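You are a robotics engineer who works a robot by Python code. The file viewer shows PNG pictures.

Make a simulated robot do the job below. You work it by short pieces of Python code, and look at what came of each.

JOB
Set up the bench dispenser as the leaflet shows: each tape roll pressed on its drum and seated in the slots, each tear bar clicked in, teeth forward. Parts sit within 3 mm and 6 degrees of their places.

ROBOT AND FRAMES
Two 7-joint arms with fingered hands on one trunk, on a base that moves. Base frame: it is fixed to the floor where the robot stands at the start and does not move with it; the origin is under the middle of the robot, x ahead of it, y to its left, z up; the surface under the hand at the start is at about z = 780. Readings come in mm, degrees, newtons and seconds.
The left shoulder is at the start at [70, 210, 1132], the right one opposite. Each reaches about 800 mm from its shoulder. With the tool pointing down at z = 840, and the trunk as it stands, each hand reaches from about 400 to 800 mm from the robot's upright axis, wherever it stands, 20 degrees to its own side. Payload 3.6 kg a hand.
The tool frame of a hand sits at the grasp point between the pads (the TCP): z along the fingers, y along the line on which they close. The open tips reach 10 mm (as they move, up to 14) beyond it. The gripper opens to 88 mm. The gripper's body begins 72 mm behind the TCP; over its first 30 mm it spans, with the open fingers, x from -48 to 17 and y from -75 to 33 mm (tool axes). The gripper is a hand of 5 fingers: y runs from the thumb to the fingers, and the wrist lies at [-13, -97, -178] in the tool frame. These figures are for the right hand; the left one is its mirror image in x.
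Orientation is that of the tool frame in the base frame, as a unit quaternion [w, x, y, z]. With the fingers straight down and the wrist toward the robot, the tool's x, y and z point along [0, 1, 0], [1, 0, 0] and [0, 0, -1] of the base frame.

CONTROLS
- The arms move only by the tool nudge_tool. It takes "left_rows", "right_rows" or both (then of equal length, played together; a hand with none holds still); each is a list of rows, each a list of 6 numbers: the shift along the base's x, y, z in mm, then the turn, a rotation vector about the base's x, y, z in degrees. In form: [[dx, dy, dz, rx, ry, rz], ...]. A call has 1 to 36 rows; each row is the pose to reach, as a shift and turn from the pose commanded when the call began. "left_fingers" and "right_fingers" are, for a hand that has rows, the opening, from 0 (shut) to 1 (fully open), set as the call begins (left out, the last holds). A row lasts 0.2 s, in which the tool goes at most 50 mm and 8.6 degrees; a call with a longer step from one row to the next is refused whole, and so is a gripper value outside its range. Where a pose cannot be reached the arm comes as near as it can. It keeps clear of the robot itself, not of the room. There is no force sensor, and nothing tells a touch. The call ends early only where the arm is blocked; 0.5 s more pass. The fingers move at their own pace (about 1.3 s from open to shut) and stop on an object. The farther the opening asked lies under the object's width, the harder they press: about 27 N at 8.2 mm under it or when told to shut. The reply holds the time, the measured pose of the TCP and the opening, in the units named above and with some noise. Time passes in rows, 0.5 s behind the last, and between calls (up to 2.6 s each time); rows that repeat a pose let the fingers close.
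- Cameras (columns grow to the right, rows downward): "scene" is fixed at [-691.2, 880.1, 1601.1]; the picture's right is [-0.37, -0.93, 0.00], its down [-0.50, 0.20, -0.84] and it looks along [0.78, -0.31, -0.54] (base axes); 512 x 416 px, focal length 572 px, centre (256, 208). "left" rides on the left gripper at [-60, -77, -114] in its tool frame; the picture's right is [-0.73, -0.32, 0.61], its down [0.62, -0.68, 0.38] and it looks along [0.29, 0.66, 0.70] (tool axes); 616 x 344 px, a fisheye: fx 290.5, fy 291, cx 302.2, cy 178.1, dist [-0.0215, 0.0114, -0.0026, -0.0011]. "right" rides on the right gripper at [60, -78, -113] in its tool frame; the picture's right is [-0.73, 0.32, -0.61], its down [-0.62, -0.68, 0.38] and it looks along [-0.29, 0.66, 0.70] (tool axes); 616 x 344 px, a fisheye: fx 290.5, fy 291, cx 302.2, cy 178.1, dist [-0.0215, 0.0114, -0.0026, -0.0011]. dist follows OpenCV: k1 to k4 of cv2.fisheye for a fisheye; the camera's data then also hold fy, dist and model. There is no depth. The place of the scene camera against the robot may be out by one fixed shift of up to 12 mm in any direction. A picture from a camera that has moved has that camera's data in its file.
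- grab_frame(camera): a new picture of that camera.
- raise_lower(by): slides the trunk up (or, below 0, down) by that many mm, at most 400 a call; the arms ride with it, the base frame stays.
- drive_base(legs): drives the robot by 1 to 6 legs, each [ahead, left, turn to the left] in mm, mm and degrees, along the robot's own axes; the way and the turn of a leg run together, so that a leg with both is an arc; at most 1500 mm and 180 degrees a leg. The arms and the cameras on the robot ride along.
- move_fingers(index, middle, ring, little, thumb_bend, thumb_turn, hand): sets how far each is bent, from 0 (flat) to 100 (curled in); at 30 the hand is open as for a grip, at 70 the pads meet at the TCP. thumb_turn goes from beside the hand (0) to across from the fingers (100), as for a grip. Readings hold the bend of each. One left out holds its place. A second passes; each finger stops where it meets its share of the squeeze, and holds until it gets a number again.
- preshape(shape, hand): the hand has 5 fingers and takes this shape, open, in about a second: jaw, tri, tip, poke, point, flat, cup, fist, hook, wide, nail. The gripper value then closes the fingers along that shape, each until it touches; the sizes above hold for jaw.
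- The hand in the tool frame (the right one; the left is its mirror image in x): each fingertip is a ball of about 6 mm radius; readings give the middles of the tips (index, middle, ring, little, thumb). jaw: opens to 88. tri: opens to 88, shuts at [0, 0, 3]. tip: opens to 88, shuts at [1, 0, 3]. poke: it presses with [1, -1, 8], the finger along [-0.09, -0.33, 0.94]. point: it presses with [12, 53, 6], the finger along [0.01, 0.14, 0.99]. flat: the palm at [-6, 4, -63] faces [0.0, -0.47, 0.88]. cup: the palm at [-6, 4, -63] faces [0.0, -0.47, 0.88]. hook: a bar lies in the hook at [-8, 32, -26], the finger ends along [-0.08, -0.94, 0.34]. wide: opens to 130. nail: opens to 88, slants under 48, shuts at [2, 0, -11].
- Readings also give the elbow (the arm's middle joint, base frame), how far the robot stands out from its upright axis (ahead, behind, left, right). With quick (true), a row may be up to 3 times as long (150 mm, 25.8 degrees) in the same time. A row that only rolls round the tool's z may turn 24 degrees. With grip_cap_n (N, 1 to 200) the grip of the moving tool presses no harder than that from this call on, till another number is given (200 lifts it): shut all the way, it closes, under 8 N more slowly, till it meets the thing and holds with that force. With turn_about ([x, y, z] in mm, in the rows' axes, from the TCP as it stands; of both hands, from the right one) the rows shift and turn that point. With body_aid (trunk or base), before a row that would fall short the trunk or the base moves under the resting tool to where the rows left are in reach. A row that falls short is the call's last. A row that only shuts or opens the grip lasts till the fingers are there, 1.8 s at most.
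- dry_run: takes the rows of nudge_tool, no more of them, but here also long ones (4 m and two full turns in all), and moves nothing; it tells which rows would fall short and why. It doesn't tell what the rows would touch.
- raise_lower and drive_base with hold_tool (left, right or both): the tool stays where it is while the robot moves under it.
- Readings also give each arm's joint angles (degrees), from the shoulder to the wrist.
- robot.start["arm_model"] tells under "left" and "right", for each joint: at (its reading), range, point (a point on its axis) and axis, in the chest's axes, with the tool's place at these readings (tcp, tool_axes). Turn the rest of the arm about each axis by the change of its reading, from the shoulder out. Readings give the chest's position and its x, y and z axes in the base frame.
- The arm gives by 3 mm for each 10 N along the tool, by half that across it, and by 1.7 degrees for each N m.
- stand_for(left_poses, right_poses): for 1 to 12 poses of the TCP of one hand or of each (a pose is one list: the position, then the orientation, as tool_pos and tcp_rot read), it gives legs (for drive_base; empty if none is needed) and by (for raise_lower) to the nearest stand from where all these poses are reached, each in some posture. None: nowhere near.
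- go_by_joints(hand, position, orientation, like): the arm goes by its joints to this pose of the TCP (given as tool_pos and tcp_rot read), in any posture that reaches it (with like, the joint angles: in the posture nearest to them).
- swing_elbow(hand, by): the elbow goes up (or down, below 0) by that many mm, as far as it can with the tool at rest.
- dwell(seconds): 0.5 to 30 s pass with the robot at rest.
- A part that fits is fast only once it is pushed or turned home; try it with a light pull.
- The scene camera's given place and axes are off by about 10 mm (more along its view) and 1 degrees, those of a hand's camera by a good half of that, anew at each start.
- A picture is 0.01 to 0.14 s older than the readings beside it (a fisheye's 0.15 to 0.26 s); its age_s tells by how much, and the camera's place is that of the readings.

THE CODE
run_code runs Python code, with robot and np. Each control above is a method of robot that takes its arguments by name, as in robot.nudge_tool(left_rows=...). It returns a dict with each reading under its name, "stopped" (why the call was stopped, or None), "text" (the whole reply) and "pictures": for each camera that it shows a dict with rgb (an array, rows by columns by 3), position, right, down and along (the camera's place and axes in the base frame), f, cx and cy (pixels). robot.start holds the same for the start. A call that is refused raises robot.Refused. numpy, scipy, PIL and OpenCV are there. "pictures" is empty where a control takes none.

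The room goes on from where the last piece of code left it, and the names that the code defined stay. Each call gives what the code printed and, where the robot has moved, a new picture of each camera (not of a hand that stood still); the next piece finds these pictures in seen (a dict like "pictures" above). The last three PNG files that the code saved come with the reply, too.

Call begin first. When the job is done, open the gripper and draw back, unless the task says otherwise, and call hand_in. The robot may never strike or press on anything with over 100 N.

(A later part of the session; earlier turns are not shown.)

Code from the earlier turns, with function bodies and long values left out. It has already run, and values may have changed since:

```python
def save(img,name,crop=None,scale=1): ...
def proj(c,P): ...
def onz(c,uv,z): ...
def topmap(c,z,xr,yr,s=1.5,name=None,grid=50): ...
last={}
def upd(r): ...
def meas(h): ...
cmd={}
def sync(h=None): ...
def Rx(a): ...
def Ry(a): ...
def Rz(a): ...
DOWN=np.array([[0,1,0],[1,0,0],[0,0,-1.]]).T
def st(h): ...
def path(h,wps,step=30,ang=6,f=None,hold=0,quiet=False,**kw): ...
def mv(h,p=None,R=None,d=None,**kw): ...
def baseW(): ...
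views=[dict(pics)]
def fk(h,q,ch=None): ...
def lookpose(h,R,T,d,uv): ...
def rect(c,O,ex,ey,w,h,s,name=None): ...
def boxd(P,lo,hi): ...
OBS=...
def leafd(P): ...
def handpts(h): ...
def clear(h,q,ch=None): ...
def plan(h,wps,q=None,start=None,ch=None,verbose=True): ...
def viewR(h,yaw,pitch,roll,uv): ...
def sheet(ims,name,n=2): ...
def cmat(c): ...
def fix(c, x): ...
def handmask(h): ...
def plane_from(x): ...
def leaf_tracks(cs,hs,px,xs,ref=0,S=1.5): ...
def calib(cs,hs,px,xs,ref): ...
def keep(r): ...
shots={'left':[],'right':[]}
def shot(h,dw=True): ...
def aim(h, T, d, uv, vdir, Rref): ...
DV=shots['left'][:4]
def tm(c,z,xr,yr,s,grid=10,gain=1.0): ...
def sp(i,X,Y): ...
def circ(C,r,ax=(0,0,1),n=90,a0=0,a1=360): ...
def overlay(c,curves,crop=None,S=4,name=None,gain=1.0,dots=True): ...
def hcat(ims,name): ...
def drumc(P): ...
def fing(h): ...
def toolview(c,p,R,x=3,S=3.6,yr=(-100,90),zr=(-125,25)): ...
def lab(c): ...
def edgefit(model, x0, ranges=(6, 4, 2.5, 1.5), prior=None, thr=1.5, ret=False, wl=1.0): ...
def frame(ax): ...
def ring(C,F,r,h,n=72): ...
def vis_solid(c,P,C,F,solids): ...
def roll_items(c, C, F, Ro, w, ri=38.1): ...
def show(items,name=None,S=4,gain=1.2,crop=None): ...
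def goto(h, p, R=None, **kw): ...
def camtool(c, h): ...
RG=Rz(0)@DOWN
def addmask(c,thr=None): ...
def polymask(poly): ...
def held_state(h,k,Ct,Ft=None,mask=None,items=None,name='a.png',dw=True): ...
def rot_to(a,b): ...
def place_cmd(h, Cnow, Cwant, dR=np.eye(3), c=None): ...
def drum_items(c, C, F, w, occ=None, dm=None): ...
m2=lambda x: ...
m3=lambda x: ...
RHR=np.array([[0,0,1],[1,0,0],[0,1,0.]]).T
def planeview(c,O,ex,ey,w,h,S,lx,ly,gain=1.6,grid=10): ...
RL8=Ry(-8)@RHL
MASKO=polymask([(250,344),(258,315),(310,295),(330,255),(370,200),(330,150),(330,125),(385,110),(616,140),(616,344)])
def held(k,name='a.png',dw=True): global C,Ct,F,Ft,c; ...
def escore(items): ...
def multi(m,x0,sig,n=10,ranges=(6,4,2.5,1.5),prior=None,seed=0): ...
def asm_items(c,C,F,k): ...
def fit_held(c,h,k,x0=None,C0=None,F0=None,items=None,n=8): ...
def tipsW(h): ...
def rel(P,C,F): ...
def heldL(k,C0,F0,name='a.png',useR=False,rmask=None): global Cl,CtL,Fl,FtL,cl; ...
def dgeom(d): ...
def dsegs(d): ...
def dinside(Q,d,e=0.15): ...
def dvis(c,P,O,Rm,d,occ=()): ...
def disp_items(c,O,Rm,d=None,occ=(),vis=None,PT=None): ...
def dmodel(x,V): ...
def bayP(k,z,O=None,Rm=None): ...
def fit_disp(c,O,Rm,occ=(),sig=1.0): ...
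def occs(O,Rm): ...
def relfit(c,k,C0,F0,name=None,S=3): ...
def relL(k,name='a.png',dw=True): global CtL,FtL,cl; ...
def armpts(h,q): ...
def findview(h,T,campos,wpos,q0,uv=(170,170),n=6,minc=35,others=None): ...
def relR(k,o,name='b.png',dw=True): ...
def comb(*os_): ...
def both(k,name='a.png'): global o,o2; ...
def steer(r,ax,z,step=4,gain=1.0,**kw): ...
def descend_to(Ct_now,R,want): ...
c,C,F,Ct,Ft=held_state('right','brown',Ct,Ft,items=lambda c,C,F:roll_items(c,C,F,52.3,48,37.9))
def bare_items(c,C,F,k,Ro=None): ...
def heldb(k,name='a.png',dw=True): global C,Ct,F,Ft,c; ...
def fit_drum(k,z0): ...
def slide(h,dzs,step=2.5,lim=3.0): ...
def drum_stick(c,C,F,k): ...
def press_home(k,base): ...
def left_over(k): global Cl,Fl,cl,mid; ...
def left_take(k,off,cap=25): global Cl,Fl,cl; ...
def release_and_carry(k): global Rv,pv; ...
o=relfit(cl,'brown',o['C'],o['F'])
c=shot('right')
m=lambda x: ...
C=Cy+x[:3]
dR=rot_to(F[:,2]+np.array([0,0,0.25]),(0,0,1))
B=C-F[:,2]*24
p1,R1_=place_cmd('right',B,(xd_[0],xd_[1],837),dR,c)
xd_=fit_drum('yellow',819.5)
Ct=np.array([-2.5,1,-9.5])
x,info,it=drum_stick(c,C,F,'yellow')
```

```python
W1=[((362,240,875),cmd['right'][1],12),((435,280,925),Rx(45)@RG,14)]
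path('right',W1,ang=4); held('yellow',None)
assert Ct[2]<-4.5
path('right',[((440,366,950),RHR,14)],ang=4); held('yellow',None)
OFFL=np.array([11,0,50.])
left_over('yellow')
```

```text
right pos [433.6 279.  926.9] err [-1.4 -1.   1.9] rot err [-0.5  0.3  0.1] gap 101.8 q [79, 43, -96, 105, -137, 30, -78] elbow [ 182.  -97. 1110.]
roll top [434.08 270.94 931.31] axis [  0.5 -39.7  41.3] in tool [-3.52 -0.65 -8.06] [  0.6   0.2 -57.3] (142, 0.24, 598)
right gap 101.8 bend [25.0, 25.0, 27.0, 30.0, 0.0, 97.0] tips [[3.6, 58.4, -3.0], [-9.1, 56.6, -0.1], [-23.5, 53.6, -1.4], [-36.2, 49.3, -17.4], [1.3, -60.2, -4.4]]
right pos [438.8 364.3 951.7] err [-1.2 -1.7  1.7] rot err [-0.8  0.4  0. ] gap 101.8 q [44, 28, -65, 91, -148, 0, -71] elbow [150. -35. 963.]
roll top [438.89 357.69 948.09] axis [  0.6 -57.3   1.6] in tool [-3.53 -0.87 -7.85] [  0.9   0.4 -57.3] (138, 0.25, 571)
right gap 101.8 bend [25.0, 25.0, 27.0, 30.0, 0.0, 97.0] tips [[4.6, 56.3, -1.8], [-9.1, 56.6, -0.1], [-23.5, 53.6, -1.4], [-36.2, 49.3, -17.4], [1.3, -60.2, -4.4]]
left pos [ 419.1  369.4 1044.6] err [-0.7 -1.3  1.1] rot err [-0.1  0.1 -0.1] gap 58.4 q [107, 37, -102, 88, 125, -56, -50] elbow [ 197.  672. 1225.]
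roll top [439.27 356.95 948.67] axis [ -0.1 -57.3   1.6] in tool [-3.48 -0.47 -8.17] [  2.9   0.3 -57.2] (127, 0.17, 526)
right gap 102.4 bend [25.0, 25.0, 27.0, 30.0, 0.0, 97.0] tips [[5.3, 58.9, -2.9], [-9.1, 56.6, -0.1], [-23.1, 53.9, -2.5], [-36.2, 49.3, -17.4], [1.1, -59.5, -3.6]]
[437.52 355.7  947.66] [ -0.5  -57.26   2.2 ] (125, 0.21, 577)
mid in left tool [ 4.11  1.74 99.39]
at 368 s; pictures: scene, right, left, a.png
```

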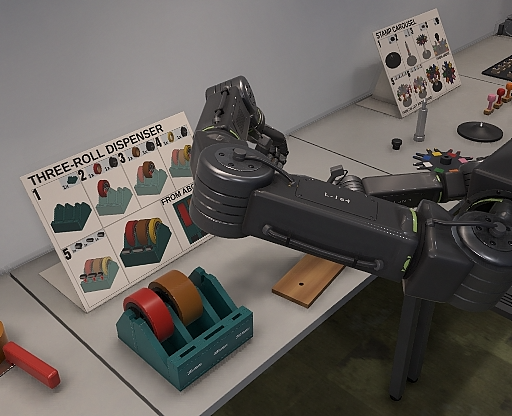

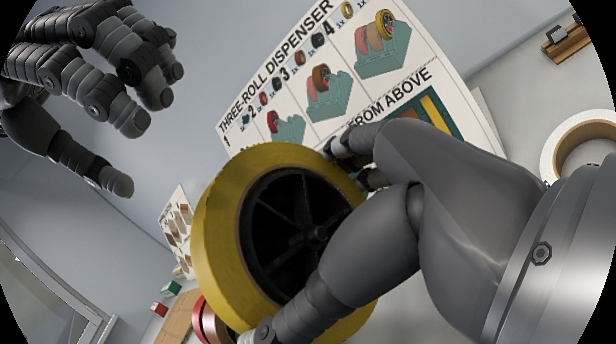

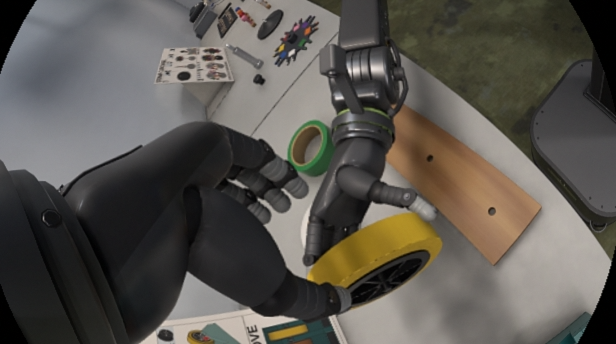

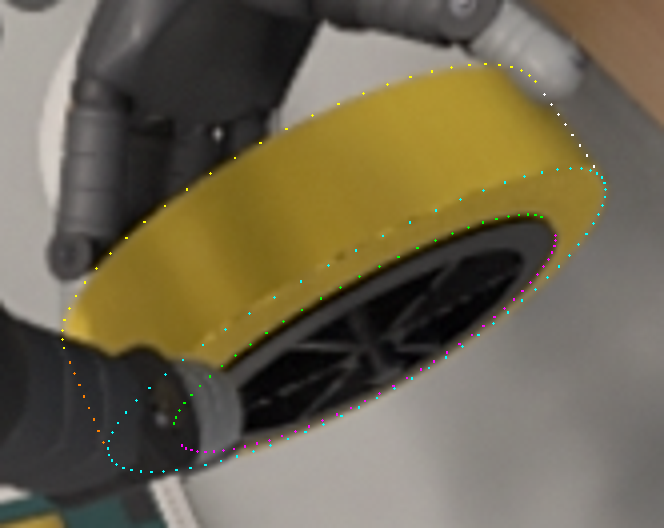

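```python
left_take('yellow',(11,-0.5,49.5))
```

```text
[  0.05  -2.31 -50.36]
left pos [419.6 367.7 992.4] err [-0.3 -0.7 -0.8] rot err [-0.1  0.3 -0.2] gap 58.4 q [102, 37, -105, 90, 122, -51, -51] elbow [ 199.  673. 1206.]
miss [-0.06  0.37 -0.09] (97, 0.17, 432) [ -0.29 -57.24   2.53]
left pos [419.2 367.7 992.5] err [-0.6 -0.5 -0.7] rot err [-0.1  0.3 -0.3] gap 13.8 q [102, 37, -105, 90, 123, -51, -52] elbow [ 203.  673. 1208.]
left gap 13.8 bend [64.0, 64.0, 64.0, 70.0, 60.0, 100.0] tips [[-2.5, 12.9, 2.6], [8.7, 13.2, 3.4], [23.2, 13.2, 0.8], [35.7, 8.1, -8.8], [0.3, -17.7, 2.9]]
roll top [439.07 357.28 948.18] axis [  0.4 -57.3   2.3] in tool [-3.64 -0.49 -8.07] [  3.4   0.6 -57.2] (110, 0.18, 413)
right gap 102.4 bend [25.0, 25.0, 27.0, 30.0, 0.0, 97.0] tips [[4.8, 57.3, -3.7], [-9.1, 56.6, -0.1], [-22.6, 53.8, -2.0], [-36.2, 49.3, -17.4], [0.7, -60.2, -3.7]]
[[ 46.8    4.06]
 [ 43.36   4.54]
 [ 46.62   4.9 ]
 [ 59.64   0.39]
 [ 46.51 -26.47]]
at 375 s; pictures: scene, left, a.png
```

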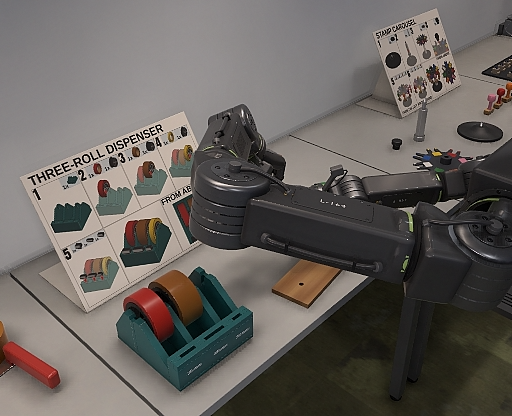

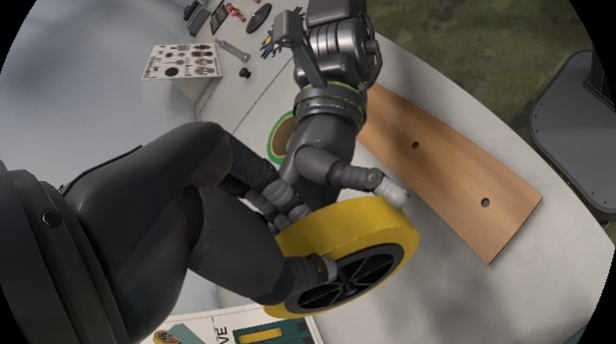

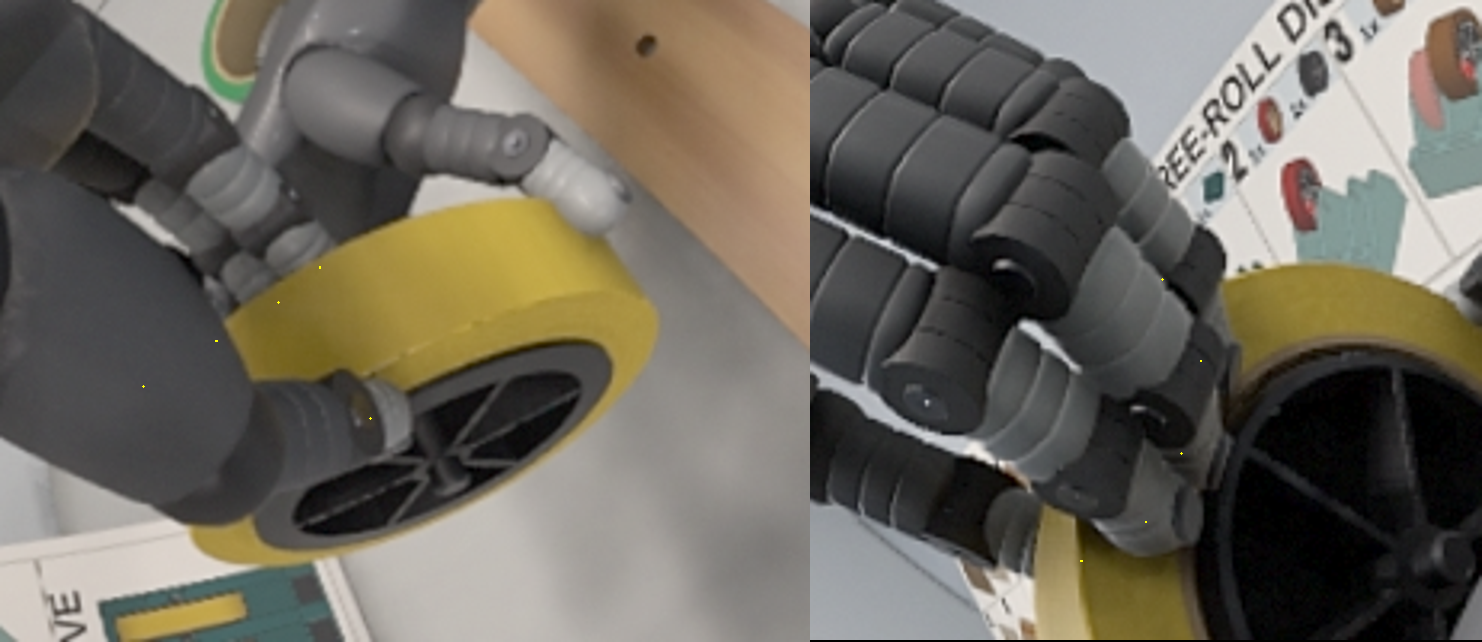

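```python
MASKL=polymask([(0,344),(0,140),(60,170),(135,130),(220,115),(285,165),(315,205),(312,216),(278,235),(286,252),(328,251),(342,262),(338,284),(300,294),(272,308),(240,310),(240,344)])
release_and_carry('yellow')
r,ax=both('yellow')
```

```text
right pos [438.9 306.3 952. ] err [-1.   0.4  2.1] rot err [-0.3  0.2  0.3] gap 129.6 q [46, 38, -69, 93, -138, -8, -75] elbow [136. -77. 988.]
left gap 12.4 bend [63.0, 63.0, 65.0, 70.0, 60.0, 100.0] tips [[-5.0, 13.0, 4.0], [8.8, 13.3, 4.4], [23.6, 11.5, -0.6], [35.7, 8.1, -8.8], [1.3, -18.2, 2.2]]
L: mid [436.58 370.36 944.59] axis [  2.5 -57.2   0.7] mid in tool [ 8.83 -1.97 50.77] [ 2.8 57.2 -0.2] (135, 0.06, 651)
left pos [422.5 549.9 986.8] err [0.  0.6 0.9] rot err [-0.2  0.2  0.2] gap 12.1 q [98, 56, -100, 82, 128, -68, -77] elbow [ 139.  746. 1180.]
right pos [388.  418.  963.6] err [-1.9 -0.2  3.8] rot err [-0.3  0.1  0. ] gap 129.6 q [92, 15, -106, 110, -163, 61, -80] elbow [ 242.   37. 1158.]
rel to bay [-2.99  0.79 62.61] axis x,z (deg) [0.65 1.35] disp shift [-0.1 -1.5  0.3] [-0.02  0.36 -0.03] (137, 0.22, 646) (190, 0.04)
   mid in tool [ 6.2  -1.78 50.82] [ 3.4 57.2 -1.4]
rel to bay [-1.36  2.98 62.93] axis x,z (deg) [1.05 1.11] disp shift [-0.  -2.4  0.7] [0.03 0.19 0.01] (210, 0.26, 1013) (276, 0.24)
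  => rel [-3.46  1.36 63.85] axis [0.85 1.23]
at 388 s; pictures: scene, right, left, b.png, a.png
```

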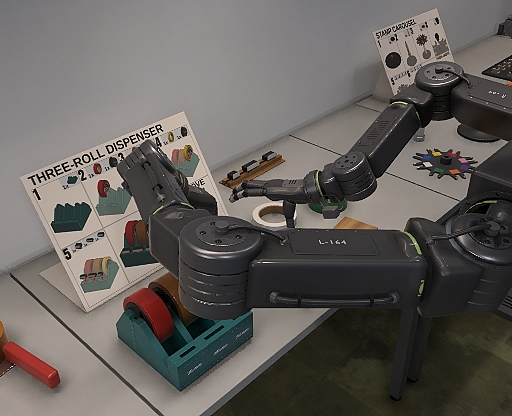

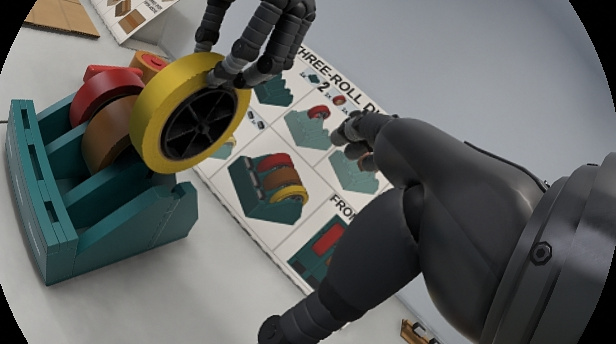

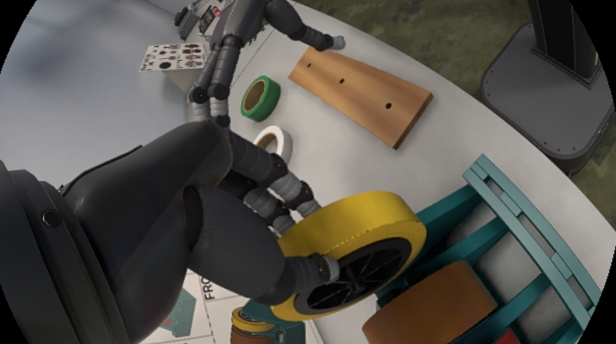

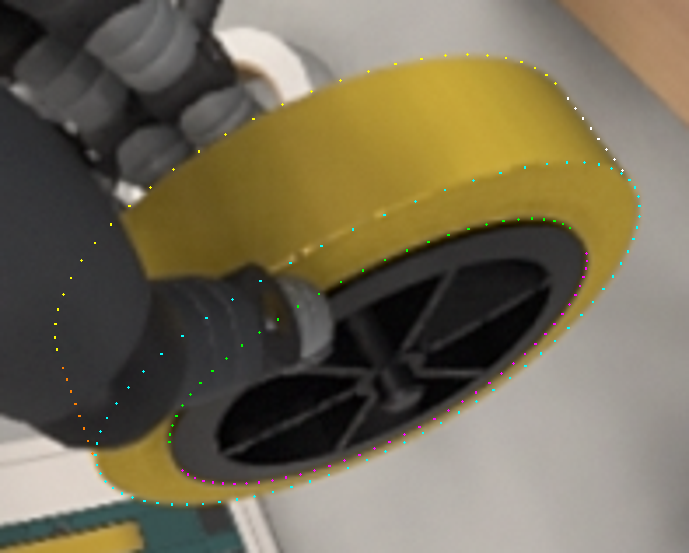

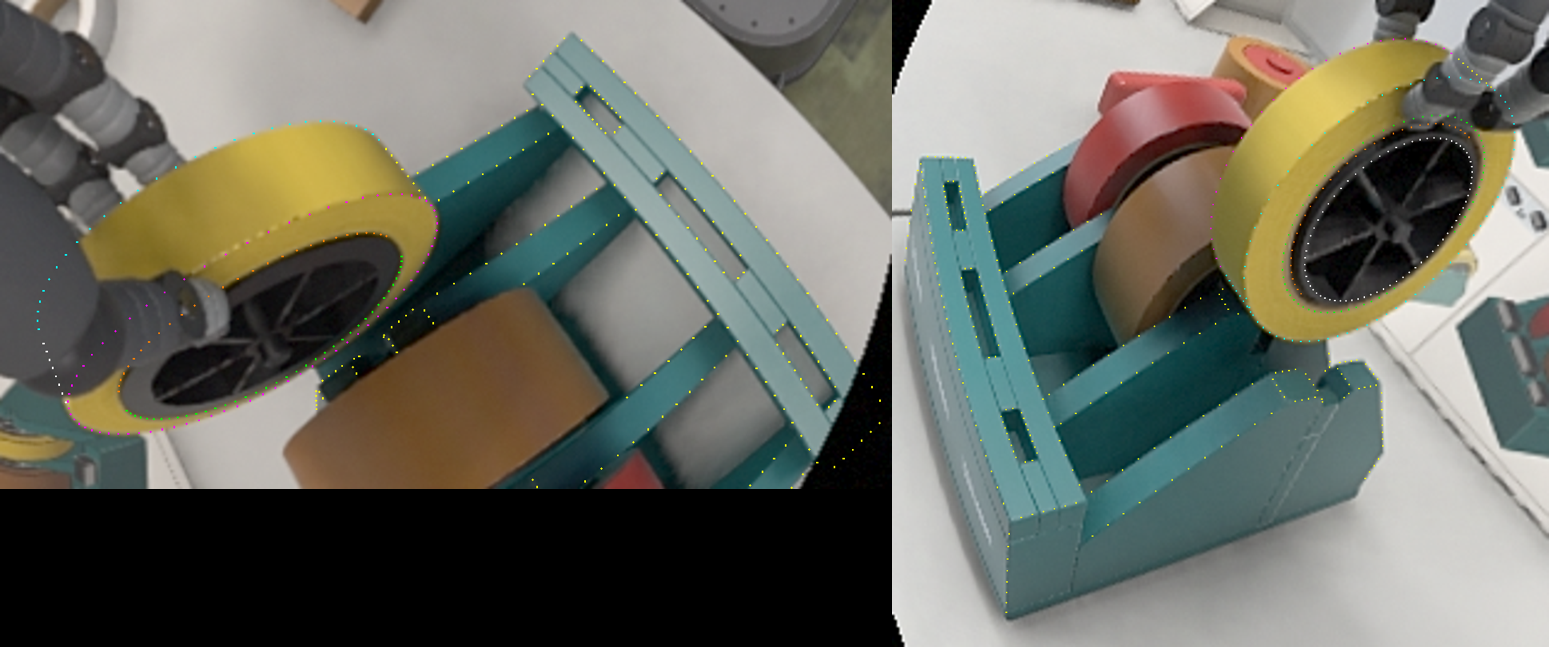

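```python
steer(r,ax,58)
r,ax=both('yellow',None)
steer(r,ax,45,gain=0.8)
r,ax=both('yellow',None)
if np.abs(r[:2]).max()<1.5:
    steer(r,ax,30,step=2,gain=0.8)
    r,ax=both('yellow')
```

```text
left pos [426.2 547.4 980.3] err [0.3 0.3 0.3] rot err [-0.  -0.   0.4] gap 12.1 q [100, 54, -103, 82, 128, -67, -78] elbow [ 143.  743. 1181.]
rel to bay [ 1.   -0.84 57.01] axis x,z (deg) [ 0.03 -0.06] disp shift [-1.4 -1.1  0.6] [-0.05  0.11 -0.03] (136, 0.22, 637) (188, 0.19)
   mid in tool [ 6.13 -1.79 50.71] [ 3.4 57.2 -1.4]
rel to bay [ 2.05  1.26 57.83] axis x,z (deg) [ 0.49 -0.33] disp shift [-0.3 -2.3  0.4] [0.02 0.22 0.05] (209, 0.25, 1007) (278, 0.22)
  => rel [ 0.29 -0.09 58.62] axis [ 0.26 -0.2 ]
left pos [426.5 547.9 965.9] err [ 0.9  0.6 -0.5] rot err [ 0.1  0.  -0.1] gap 12.1 q [98, 54, -103, 81, 128, -66, -79] elbow [ 147.  740. 1175.]
rel to bay [ 0.55 -0.87 43.52] axis x,z (deg) [-0.45 -0.01] disp shift [-0.  -0.1 -1.2] [ 0.02  0.32 -0.06] (135, 0.23, 596) (181, 0.22)
   mid in tool [ 6.14 -1.78 50.81] [ 3.4 57.2 -1.4]
rel to bay [ 2.    1.15 43.61] axis x,z (deg) [-0.1  -0.01] disp shift [-0.3 -2.2  0.4] [0.03 0.18 0.07] (195, 0.27, 913) (273, 0.23)
  => rel [ 0.09 -0.32 44.66] axis [-0.28 -0.01]
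left pos [425.4 546.3 951.8] err [-0.1 -1.2  0.1] rot err [ 0.1  0.  -0.3] gap 12.1 q [96, 54, -103, 82, 128, -65, -80] elbow [ 143.  744. 1170.]
rel to bay [ 0.2  -1.59 28.75] axis x,z (deg) [-0.46  0.07] disp shift [ 0.1  0.2 -0.2] [-0.05  0.06 -0.07] (109, 0.22, 488) (162, 0.22)
   mid in tool [ 6.12 -1.67 50.98] [ 3.4 57.2 -1.4]
rel to bay [ 1.19  0.37 29.45] axis x,z (deg) [-0.03  0.15] disp shift [-0.3 -2.2  0.4] [0.02 0.19 0.06] (170, 0.25, 761) (273, 0.21)
  => rel [-0.45 -0.84 30.37] axis [-0.25  0.11]
at 395 s; pictures: scene, left, a.png
```

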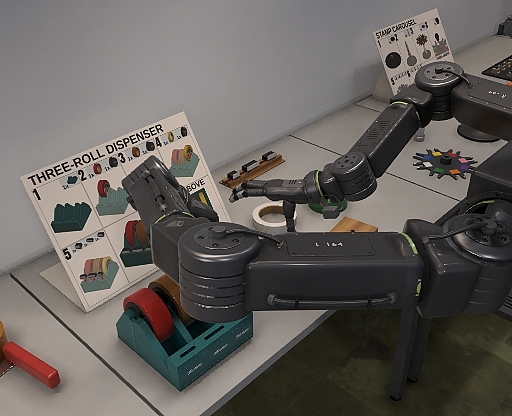

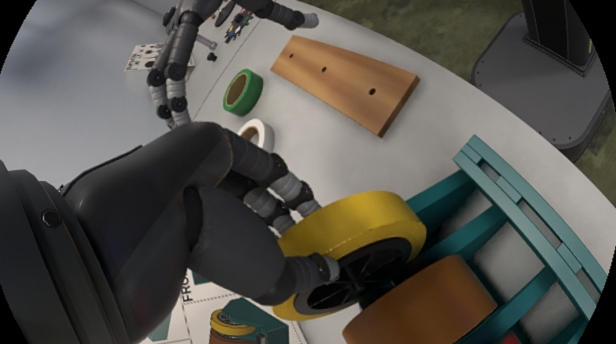

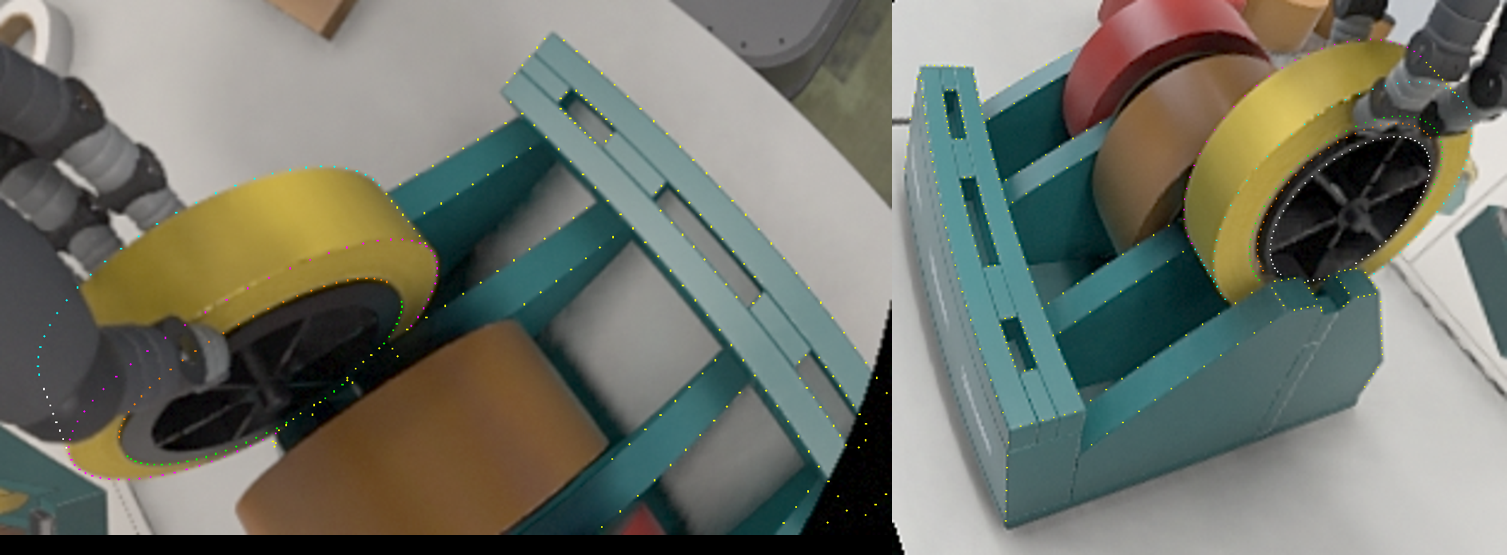

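```python
steer(r,ax,4,step=3.5,gain=0.6)
r,ax=both('yellow',None)
if abs(r[2]-4)<1.8 and np.abs(r[:2]).max()<1.5:
    steer(r,ax,-11,step=2,gain=0.6)
    r,ax=both('yellow',None)
    if abs(r[2]+11)<1.8:
        steer(r,ax,-18,step=2,gain=0.5)
        r,ax=both('yellow')
```

```text
left pos [426.4 546.7 926.5] err [ 0.6 -1.2  1.1] rot err [-0.1  0.2 -0. ] gap 12.2 q [93, 54, -103, 81, 127, -62, -81] elbow [ 146.  739. 1160.]
rel to bay [-0.3  -1.06  1.99] axis x,z (deg) [-1.99  0.03] disp shift [ 0.2 -1.  -0.9] [-0.11  0.02  0.3 ] (86, 0.24, 367) (146, 0.22)
   mid in tool [ 4.6  -1.46 51.36] [ 1.5 57.3 -1.7]
rel to bay [0.77 1.59 1.87] axis x,z (deg) [-1.63  0.22] disp shift [-0.1 -2.4  0.3] [0.06 0.17 0.05] (131, 0.26, 586) (268, 0.23)
  => rel [-1.16 -0.14  3.58] axis [-1.81  0.13]
left pos [426.  546.5 911.2] err [-0.6 -1.1  0.4] rot err [-0.1  0.2 -0. ] gap 12.5 q [91, 53, -104, 80, 127, -60, -82] elbow [ 150.  737. 1154.]
rel to bay [  0.2   -0.85 -13.11] axis x,z (deg) [1.36 0.25] disp shift [-0.2  0.  -0.1] [-0.04 -0.1  -0.04] (75, 0.24, 327) (142, 0.19)
   mid in tool [ 5.06 -1.83 51.19] [ 3.8 57.2 -1.4]
rel to bay [  1.59   1.46 -13.13] axis x,z (deg) [1.83 0.39] disp shift [-0.4 -2.3  0.5] [0.03 0.19 0.04] (102, 0.28, 473) (268, 0.24)
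  => rel [ -0.41  -0.08 -11.52] axis [1.59 0.32]
left pos [427.4 547.8 904.6] err [0.7 0.  0.3] rot err [-0.   0.1  0.2] gap 12.5 q [91, 53, -104, 80, 127, -60, -83] elbow [ 150.  741. 1155.]
rel to bay [  0.24  -1.09 -19.14] axis x,z (deg) [1.24 0.5 ] disp shift [0.1 0.9 0.2] [-0.03 -0.1   0.08] (65, 0.25, 272) (144, 0.23)
   mid in tool [ 4.35 -1.18 51.37] [ 4.3 57.1 -2. ]
rel to bay [  1.35   1.12 -18.8 ] axis x,z (deg) [1.91 0.77] disp shift [-0.3 -2.   0.4] [0.05 0.14 0.06] (92, 0.25, 424) (267, 0.24)
  => rel [ -0.44  -0.24 -17.36] axis [1.57 0.63]
at 402 s; pictures: scene, left, a.png
```

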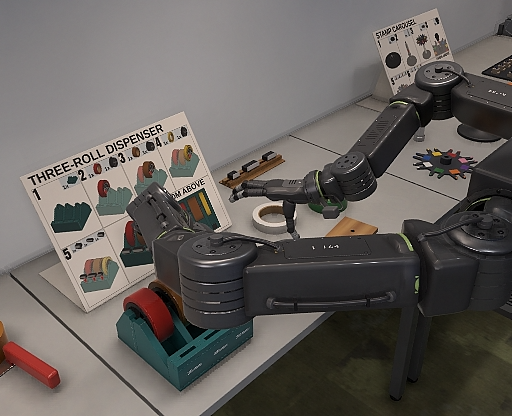

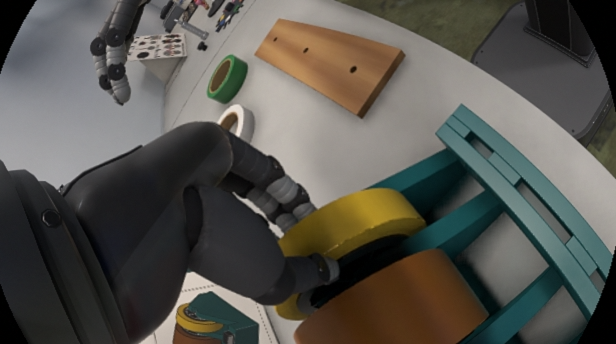

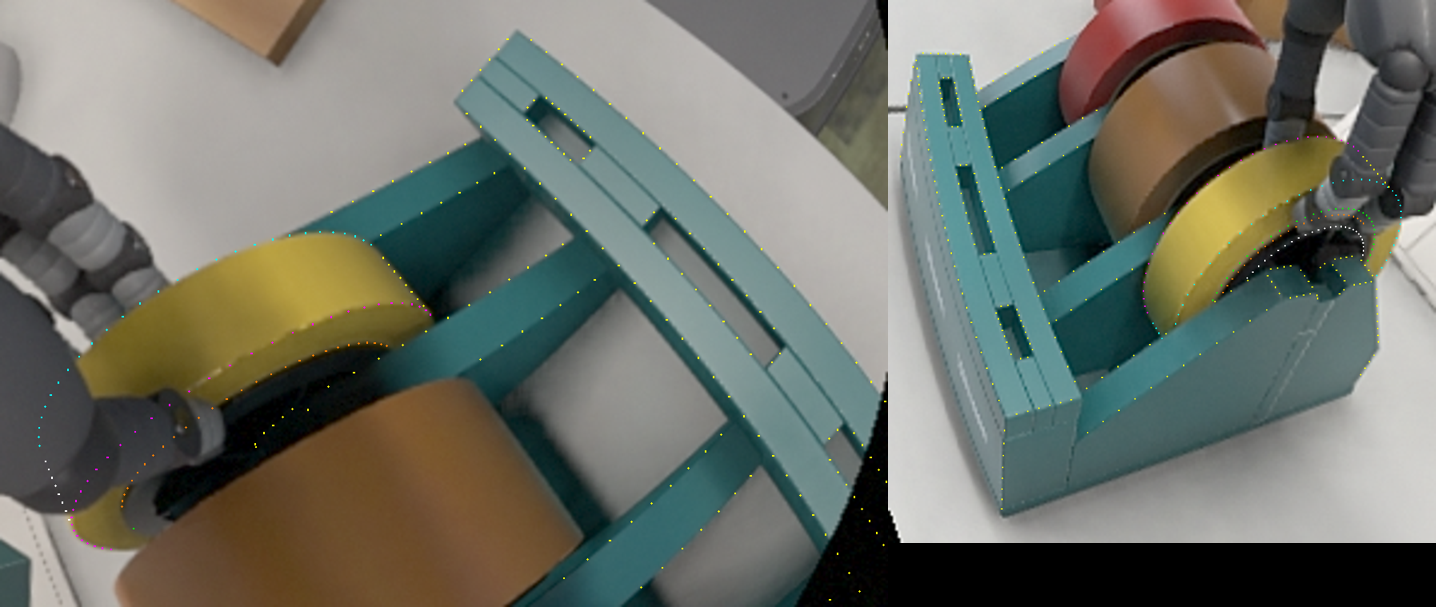

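```python
mv('left',d=(0,0,-3.5),step=1.5); mv('left',d=(0,0,-3),step=1.5,hold=1)
r,ax=both('yellow',None)
mv('left',d=(0,0,4),step=2)
mv('left',d=(0,0,0),f=27/88,hold=3); fing('left')
mv('left',d=(0,0,18),step=4)
mv('left',d=(0,0,42),step=14)
cl=shot('left'); cl['mask']=MASKL
o=relfit(cl,'yellow',o['C'],o['F']); cr=shot('right',False); cr['mask']=MASKO; o2=relfit(cr,'yellow',o['C'],o['F']); comb(o,o2)
hcat([o['im'],o2['im']],'a.png'); placed=['red','brown','yellow']
```

```text
left pos [426.7 546.8 901.9] err [-0.1 -1.   1.1] rot err [-0.   0.1  0.2] gap 12.5 q [90, 53, -104, 80, 127, -59, -83] elbow [ 150.  738. 1152.]
left pos [426.  546.9 901.5] err [-0.7 -0.9  3.7] rot err [-0.1 -0.2  0.2] gap 12.5 q [90, 53, -104, 80, 127, -59, -83] elbow [ 151.  738. 1148.]
rel to bay [  0.36  -1.13 -21.86] axis x,z (deg) [1.25 0.33] disp shift [-1.1 -0.9 -0.5] [-0.07 -0.07 -0.13] (68, 0.25, 281) (142, 0.22)
   mid in tool [ 5.03 -1.45 50.74] [ 4.3 57.1 -1.7]
rel to bay [  1.39   1.22 -21.15] axis x,z (deg) [1.87 0.17] disp shift [-0.2 -1.8  0.5] [0.06 0.05 0.04] (79, 0.24, 340) (267, 0.23)
  => rel [ -0.46  -0.14 -19.73] axis [1.56 0.25]
left pos [426.3 547.  901.8] err [-0.4 -0.8 -0. ] rot err [-0.  -0.   0.2] gap 12.6 q [90, 53, -104, 80, 126, -60, -83] elbow [ 148.  737. 1152.]
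left pos [426.7 548.5 902.5] err [-0.1  0.7  0.7] rot err [-0.  -0.   0.2] gap 28.2 q [90, 53, -104, 80, 126, -59, -83] elbow [ 149.  737. 1153.]
left gap 28.2 bend [58.0, 58.0, 58.0, 58.0, 57.0, 100.0] tips [[-5.0, 18.5, 2.5], [8.9, 20.3, 3.4], [22.3, 20.5, 0.1], [34.7, 22.0, -9.9], [-0.2, -22.0, 2.7]]
left pos [427.1 547.8 919.7] err [ 0.4  0.  -0.1] rot err [-0.  -0.   0.2] gap 28.8 q [92, 54, -103, 81, 126, -61, -81] elbow [ 145.  740. 1158.]
left pos [427.5 548.4 962.6] err [0.8 0.6 0.8] rot err [ 0.1 -0.1  0.3] gap 29.0 q [96, 54, -100, 82, 126, -66, -78] elbow [ 144.  746. 1172.]
rel to bay [  0.46  -1.06 -20.7 ] axis x,z (deg) [1.01 0.38] disp shift [ 0.9 -0.9 -0.5] [ 0.01  0.53 -0.08] (117, 0.17, 516) (167, 0.21)
rel to bay [  1.91   1.5  -21.37] axis x,z (deg) [ 1.47 -0.07] disp shift [-0.2 -1.9  0.6] [0.09 0.07 0.05] (148, 0.27, 703) (270, 0.24)
  => rel [ -0.15  -0.36 -19.27] axis [1.24 0.16]
at 409 s; pictures: scene, left, a.png
```

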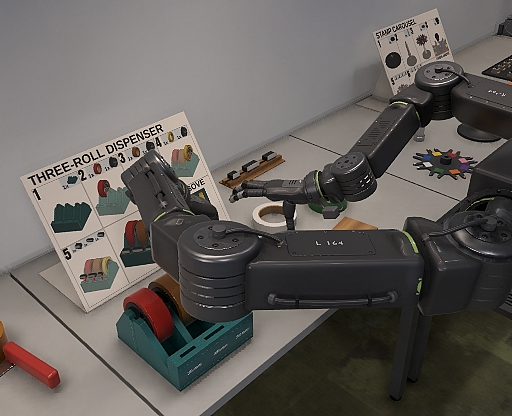

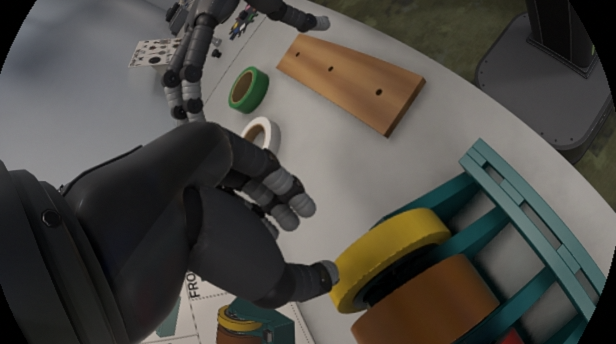

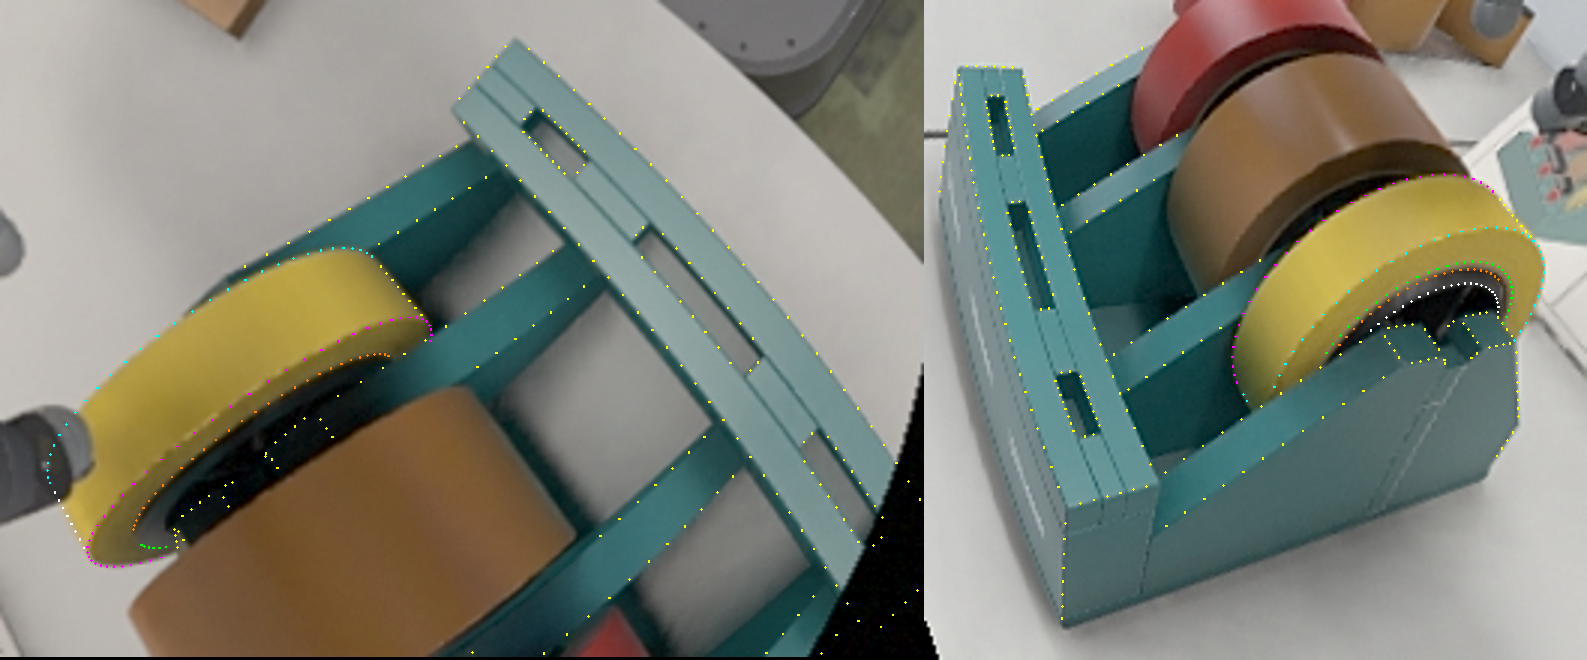

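```python
LPARK=(np.array([300,720,1060.]),Rz(-20)@Ry(-35)@DOWN)
plan('left',[((420,560,1050),RL8),LPARK])
path('left',[((420,560,1050),RL8),LPARK],f=1.0)
mv('right',(420,150,1020),Ry(-20)@DOWN)
r=upd(robot.preshape(shape='jaw',hand='right')); fing('right')
print(last['stands out'],last['chest position'],last['trunk travel left (down, up)'])
c=shots['left'][-1]
save(views[0]['left']['rgb'],'b.png',(400,150,616,344),3)
save(DV[2]['rgb'],'a.png',(500,60,616,300),3)
print(onz(c,(482,95),250),onz(c,(540,175),250),onz(c,(545,65),250),onz(c,(590,85),250))
```

```text
[ 420.  560. 1050.] q [ 109.   56. -105.   81.  132.  -71.  -73.] err 0.0 {}
[ 300.  720. 1060.] q [100. 115. -98. 122. 118. -25. -33.] err 0.0 {}
left pos [ 300.2  721.7 1060.1] err [0.2 1.7 0.1] rot err [ 0.1 -0.1 -0. ] gap 86.1 q [100, 115, -96, 122, 117, -25, -31] elbow [-159.  801. 1130.]
right pos [ 420.6  150.8 1023.5] err [0.6 0.8 3.5] rot err [-0.3 -0.  -0.1] gap 129.6 q [108, 50, -109, 125, -142, 70, -91] elbow [ 153. -130. 1205.]
right gap 83.2 bend [30.0, 30.0, 27.0, 26.0, 23.0, 98.0] tips [[4.9, 49.7, 1.7], [-9.1, 50.2, 2.6], [-23.5, 54.5, -2.4], [-36.2, 51.0, -18.0], [0.5, -50.8, 0.4]]
[606.0, 267.0, 570.0, 497.0] [-238.5, 221.3, 1149.3] [-687.0, 253.0]
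[ 92.45 173.   250.  ] [168.66 475.25 250.  ] [-126.83  284.97  250.  ] [-160.85  443.5   250.  ]
at 417 s; pictures: scene, right, left, b.png, a.png
```

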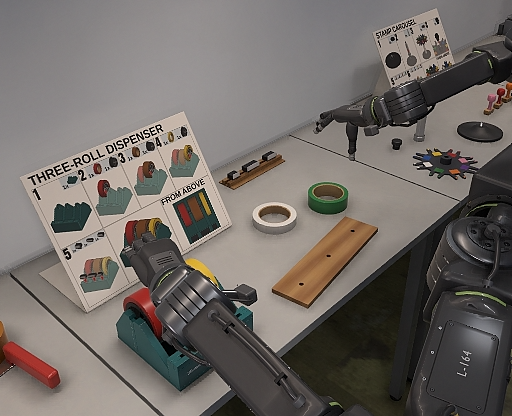

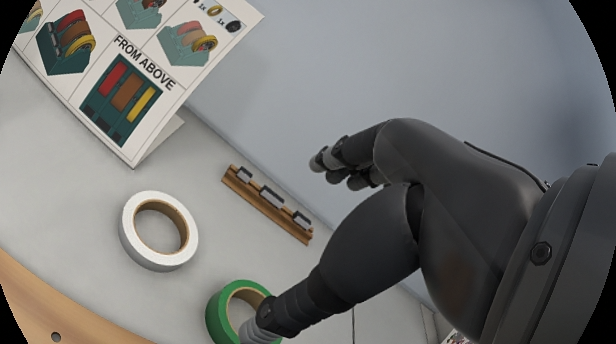

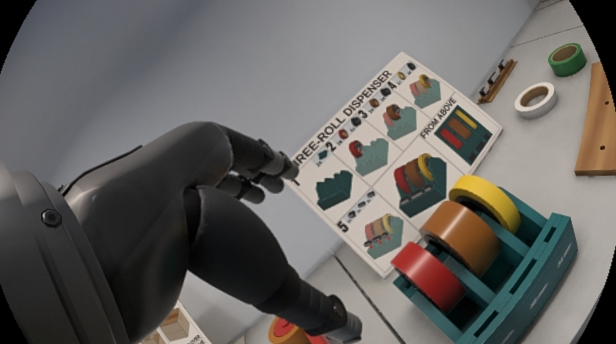

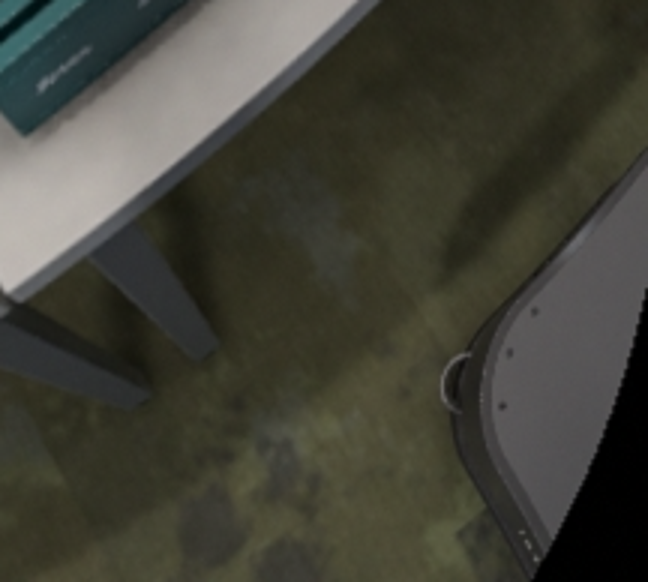

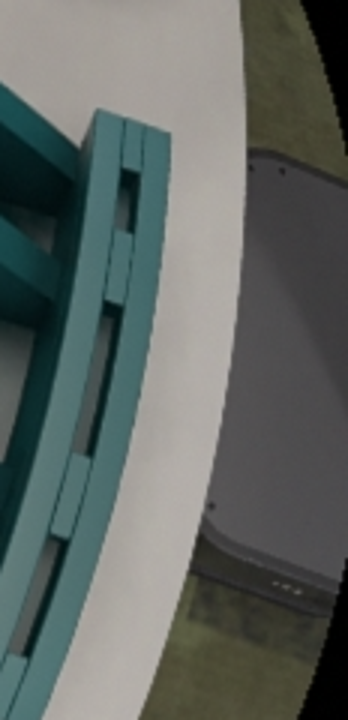

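```python
def drive_to(u,v):
    b,hd=baseW(); d=Rz(-hd)@np.r_[u-b[0],v-b[1],0]
    off={h:(meas(h)[0]-cmd[h][0]) for h in cmd}
    r=upd(robot.drive_base(legs=[[float(d[0]),float(d[1]),float(-hd)]])); keep(r)
    if r.get('stopped'): print(r['text'].split('time:')[0])
    sync(); print('base',baseW()); st('left'); st('right')
drive_to(60,260)
OBS.pop('drums',None); OBS['board']=([280,50,780],[440,405,795]); OBS['disp']=([310,520,780],[505,708,850]); OBS['disp2']=([385,535,780],[495,690,912])
OBS['rolls']=([445,-12,780],[556,100,818]); OBS['rolls2']=([495,140,780],[610,260,806])
c=shot('right')
topmap(c,810,(700,850),(-90,190),5,'a.png',10);
```

```text
base (array([ 62.64, 258.5 ]), 0.1999999999999993)
left pos [ 489.2  680.5 1057.6] err [0. 0. 0.] rot err [0. 0. 0.] gap 86.1 q [100, 115, -96, 122, 117, -26, -31] elbow [  29.  758. 1128.]
right pos [ 608.2  110.2 1021.7] err [0. 0. 0.] rot err [0. 0. 0.] gap 80.8 q [108, 50, -108, 125, -142, 70, -91] elbow [ 342. -168. 1206.]
at 420 s; pictures: scene, right, left, a.png
```

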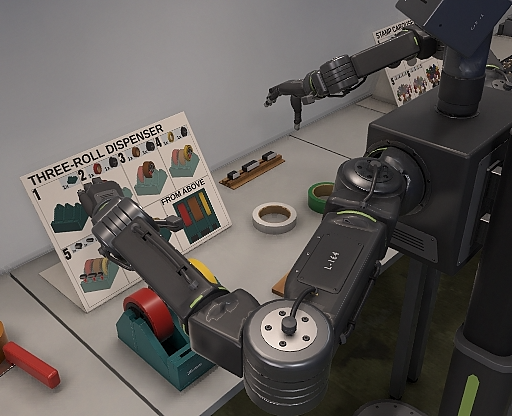

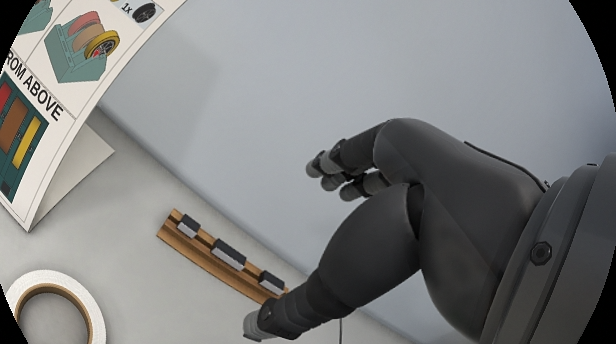

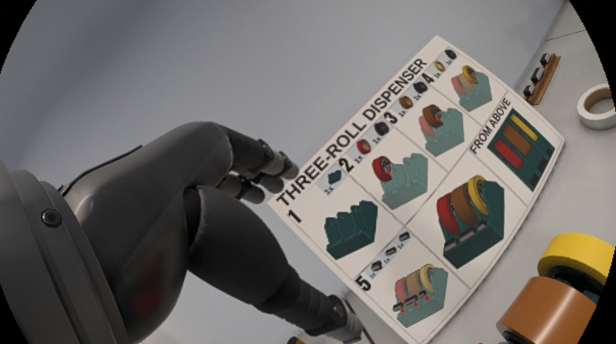

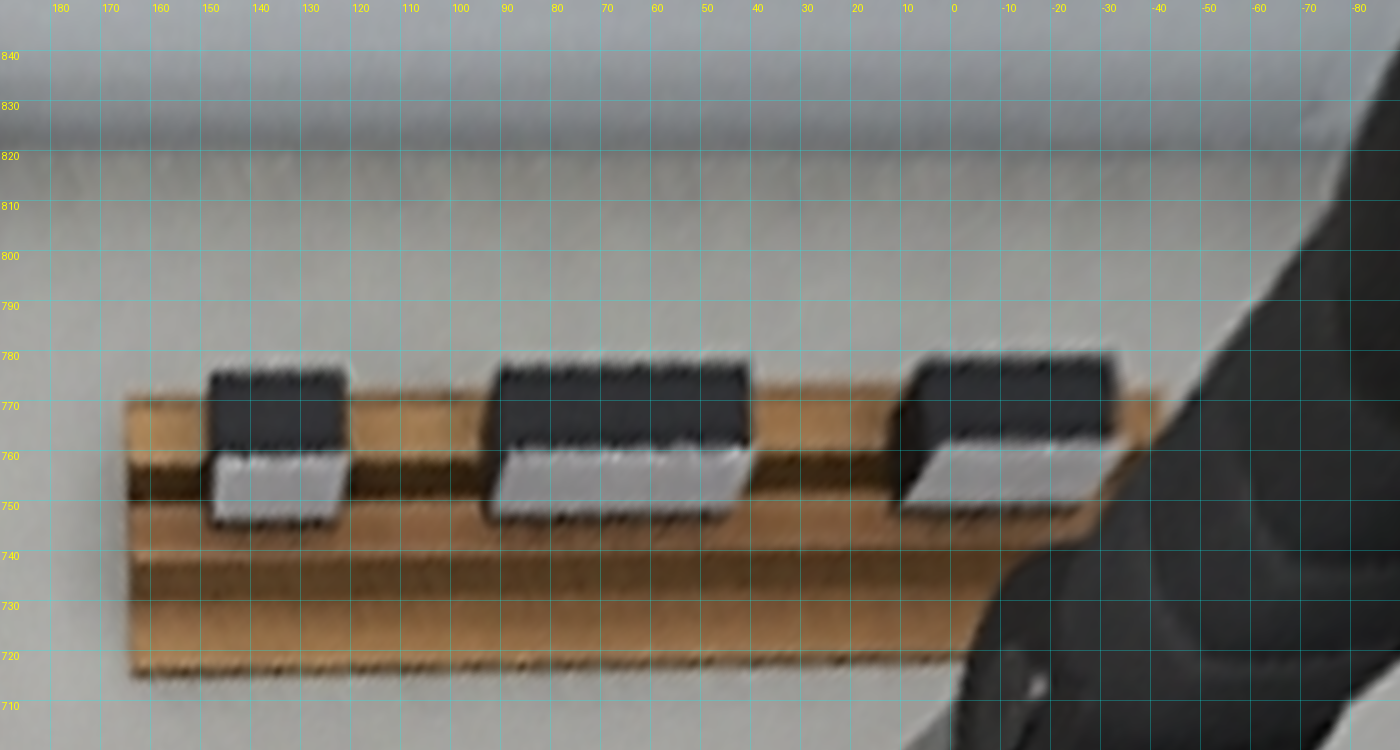

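```python
OBS['bars']=([725,-55,780],[795,170,820])
q0=np.array(last['right_joint angles']); TB=np.array([765,60,805.]); vs=[]
for cp in([600,70,900.],[700,80,1000.],[690,-110,900.]):
    vs.append(findview('right',TB,np.array(cp),np.array([.3,.3,.3]),q0,n=3,minc=25))
plan('right',[(v[0],v[1]) for v in vs]);
```

```text
cost 13.8 q [ 101.   21. -139.   83. -157.   36. -165.] tcp [751.  90. 882.] cam [605.  75. 908.] px [185. 179.] {'wall': 54, 'bars': 24}
cost 1.8 q [  87.   37. -102.   75. -115.   71.  -80.] tcp [695.  15. 866.] cam [ 700.   80. 1000.] px [170. 170.] {'bars': 26}
cost 285.4 q [  76.   46. -114.   50. -136.  -23. -112.] tcp [761. -82. 842.] cam [628. -81. 911.] px [104. 162.] {'table': 24, 'wall': 24, 'bars': 24, 'other': 24}
[751.  90. 882.] q [ 101.   22. -138.   83. -157.   36. -166.] err 0.0 {'bars': 24}
[695.  15. 866.] q [  95.   34. -117.   75. -106.   64.  -77.] err 0.0 {'wall': 48, 'bars': 26}
[761. -82. 842.] q [  77.   46. -117.   50. -132.  -24. -114.] err 0.0 {'table': 24, 'wall': 24, 'bars': 14, 'other': 24}
at 420 s; pictures: none, as the robot has not moved
```

```python
BV=[]
for v in(vs[0],vs[1]):
    mv('right',v[0],v[1],step=20); BV.append(shot('right'))
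v=findview('right',TB,np.array([640,-60,940.]),np.array([.3,.3,.3]),np.array(last['right_joint angles']),n=3,minc=32)
plan('right',[((700,-20,900),None),(v[0],v[1])])
path('right',[((700,-20,900),None),(v[0],v[1])],step=20); BV.append(shot('right'))
def around(c,P,r,S,gain=1.3):
    u=proj(c,np.array(P,float)); return overlay(c,[np.array([P],float)],crop=(int(max(u[0]-r[0],0)),int(max(u[1]-r[1],0)),int(u[0]+r[0]),int(min(u[1]+r[1],344))),S=S,gain=gain)
around(BV[0],TB,(140,140),5).save('a.png'); around(BV[1],TB,(140,120),5).save('b.png'); around(BV[2],TB,(130,110),5).save('c.png')
```

```text
right pos [750.9  91.4 882.4] err [-0.5  1.7  0.4] rot err [-0.2  0.2  0.2] gap 80.8 q [103, 20, -142, 84, -158, 36, -162] elbow [ 421.  -38. 1195.]
right pos [694.7  14.6 865.1] err [-0.2 -0.5 -0.4] rot err [-0.2  0.1 -0.1] gap 80.8 q [87, 37, -103, 76, -115, 70, -79] elbow [ 390. -115. 1133.]
cost 44.2 q [ 69.  56. -89.  82. -57.  39. -49.] tcp [663.  57. 873.] cam [662. -71. 949.] px [173. 133.] {'table': 31, 'rolls': 31, 'bars': 59}
[700. -20. 900.] q [  98.   39. -116.   74. -104.   65.  -83.] err 0.0 {}
[663.  57. 873.] q [ 65.  55. -82.  82. -62.  41. -46.] err 0.0 {'table': 31, 'rolls': 31, 'bars': 32}
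right pos [662.6  56.4 873.2] err [-0.3 -0.6  0.6] rot err [-0.5  0.2  0.2] gap 80.8 q [65, 56, -82, 83, -63, 42, -45] elbow [ 312. -188. 1068.]
at 439 s; pictures: scene, right, a.png, b.png, c.png
```

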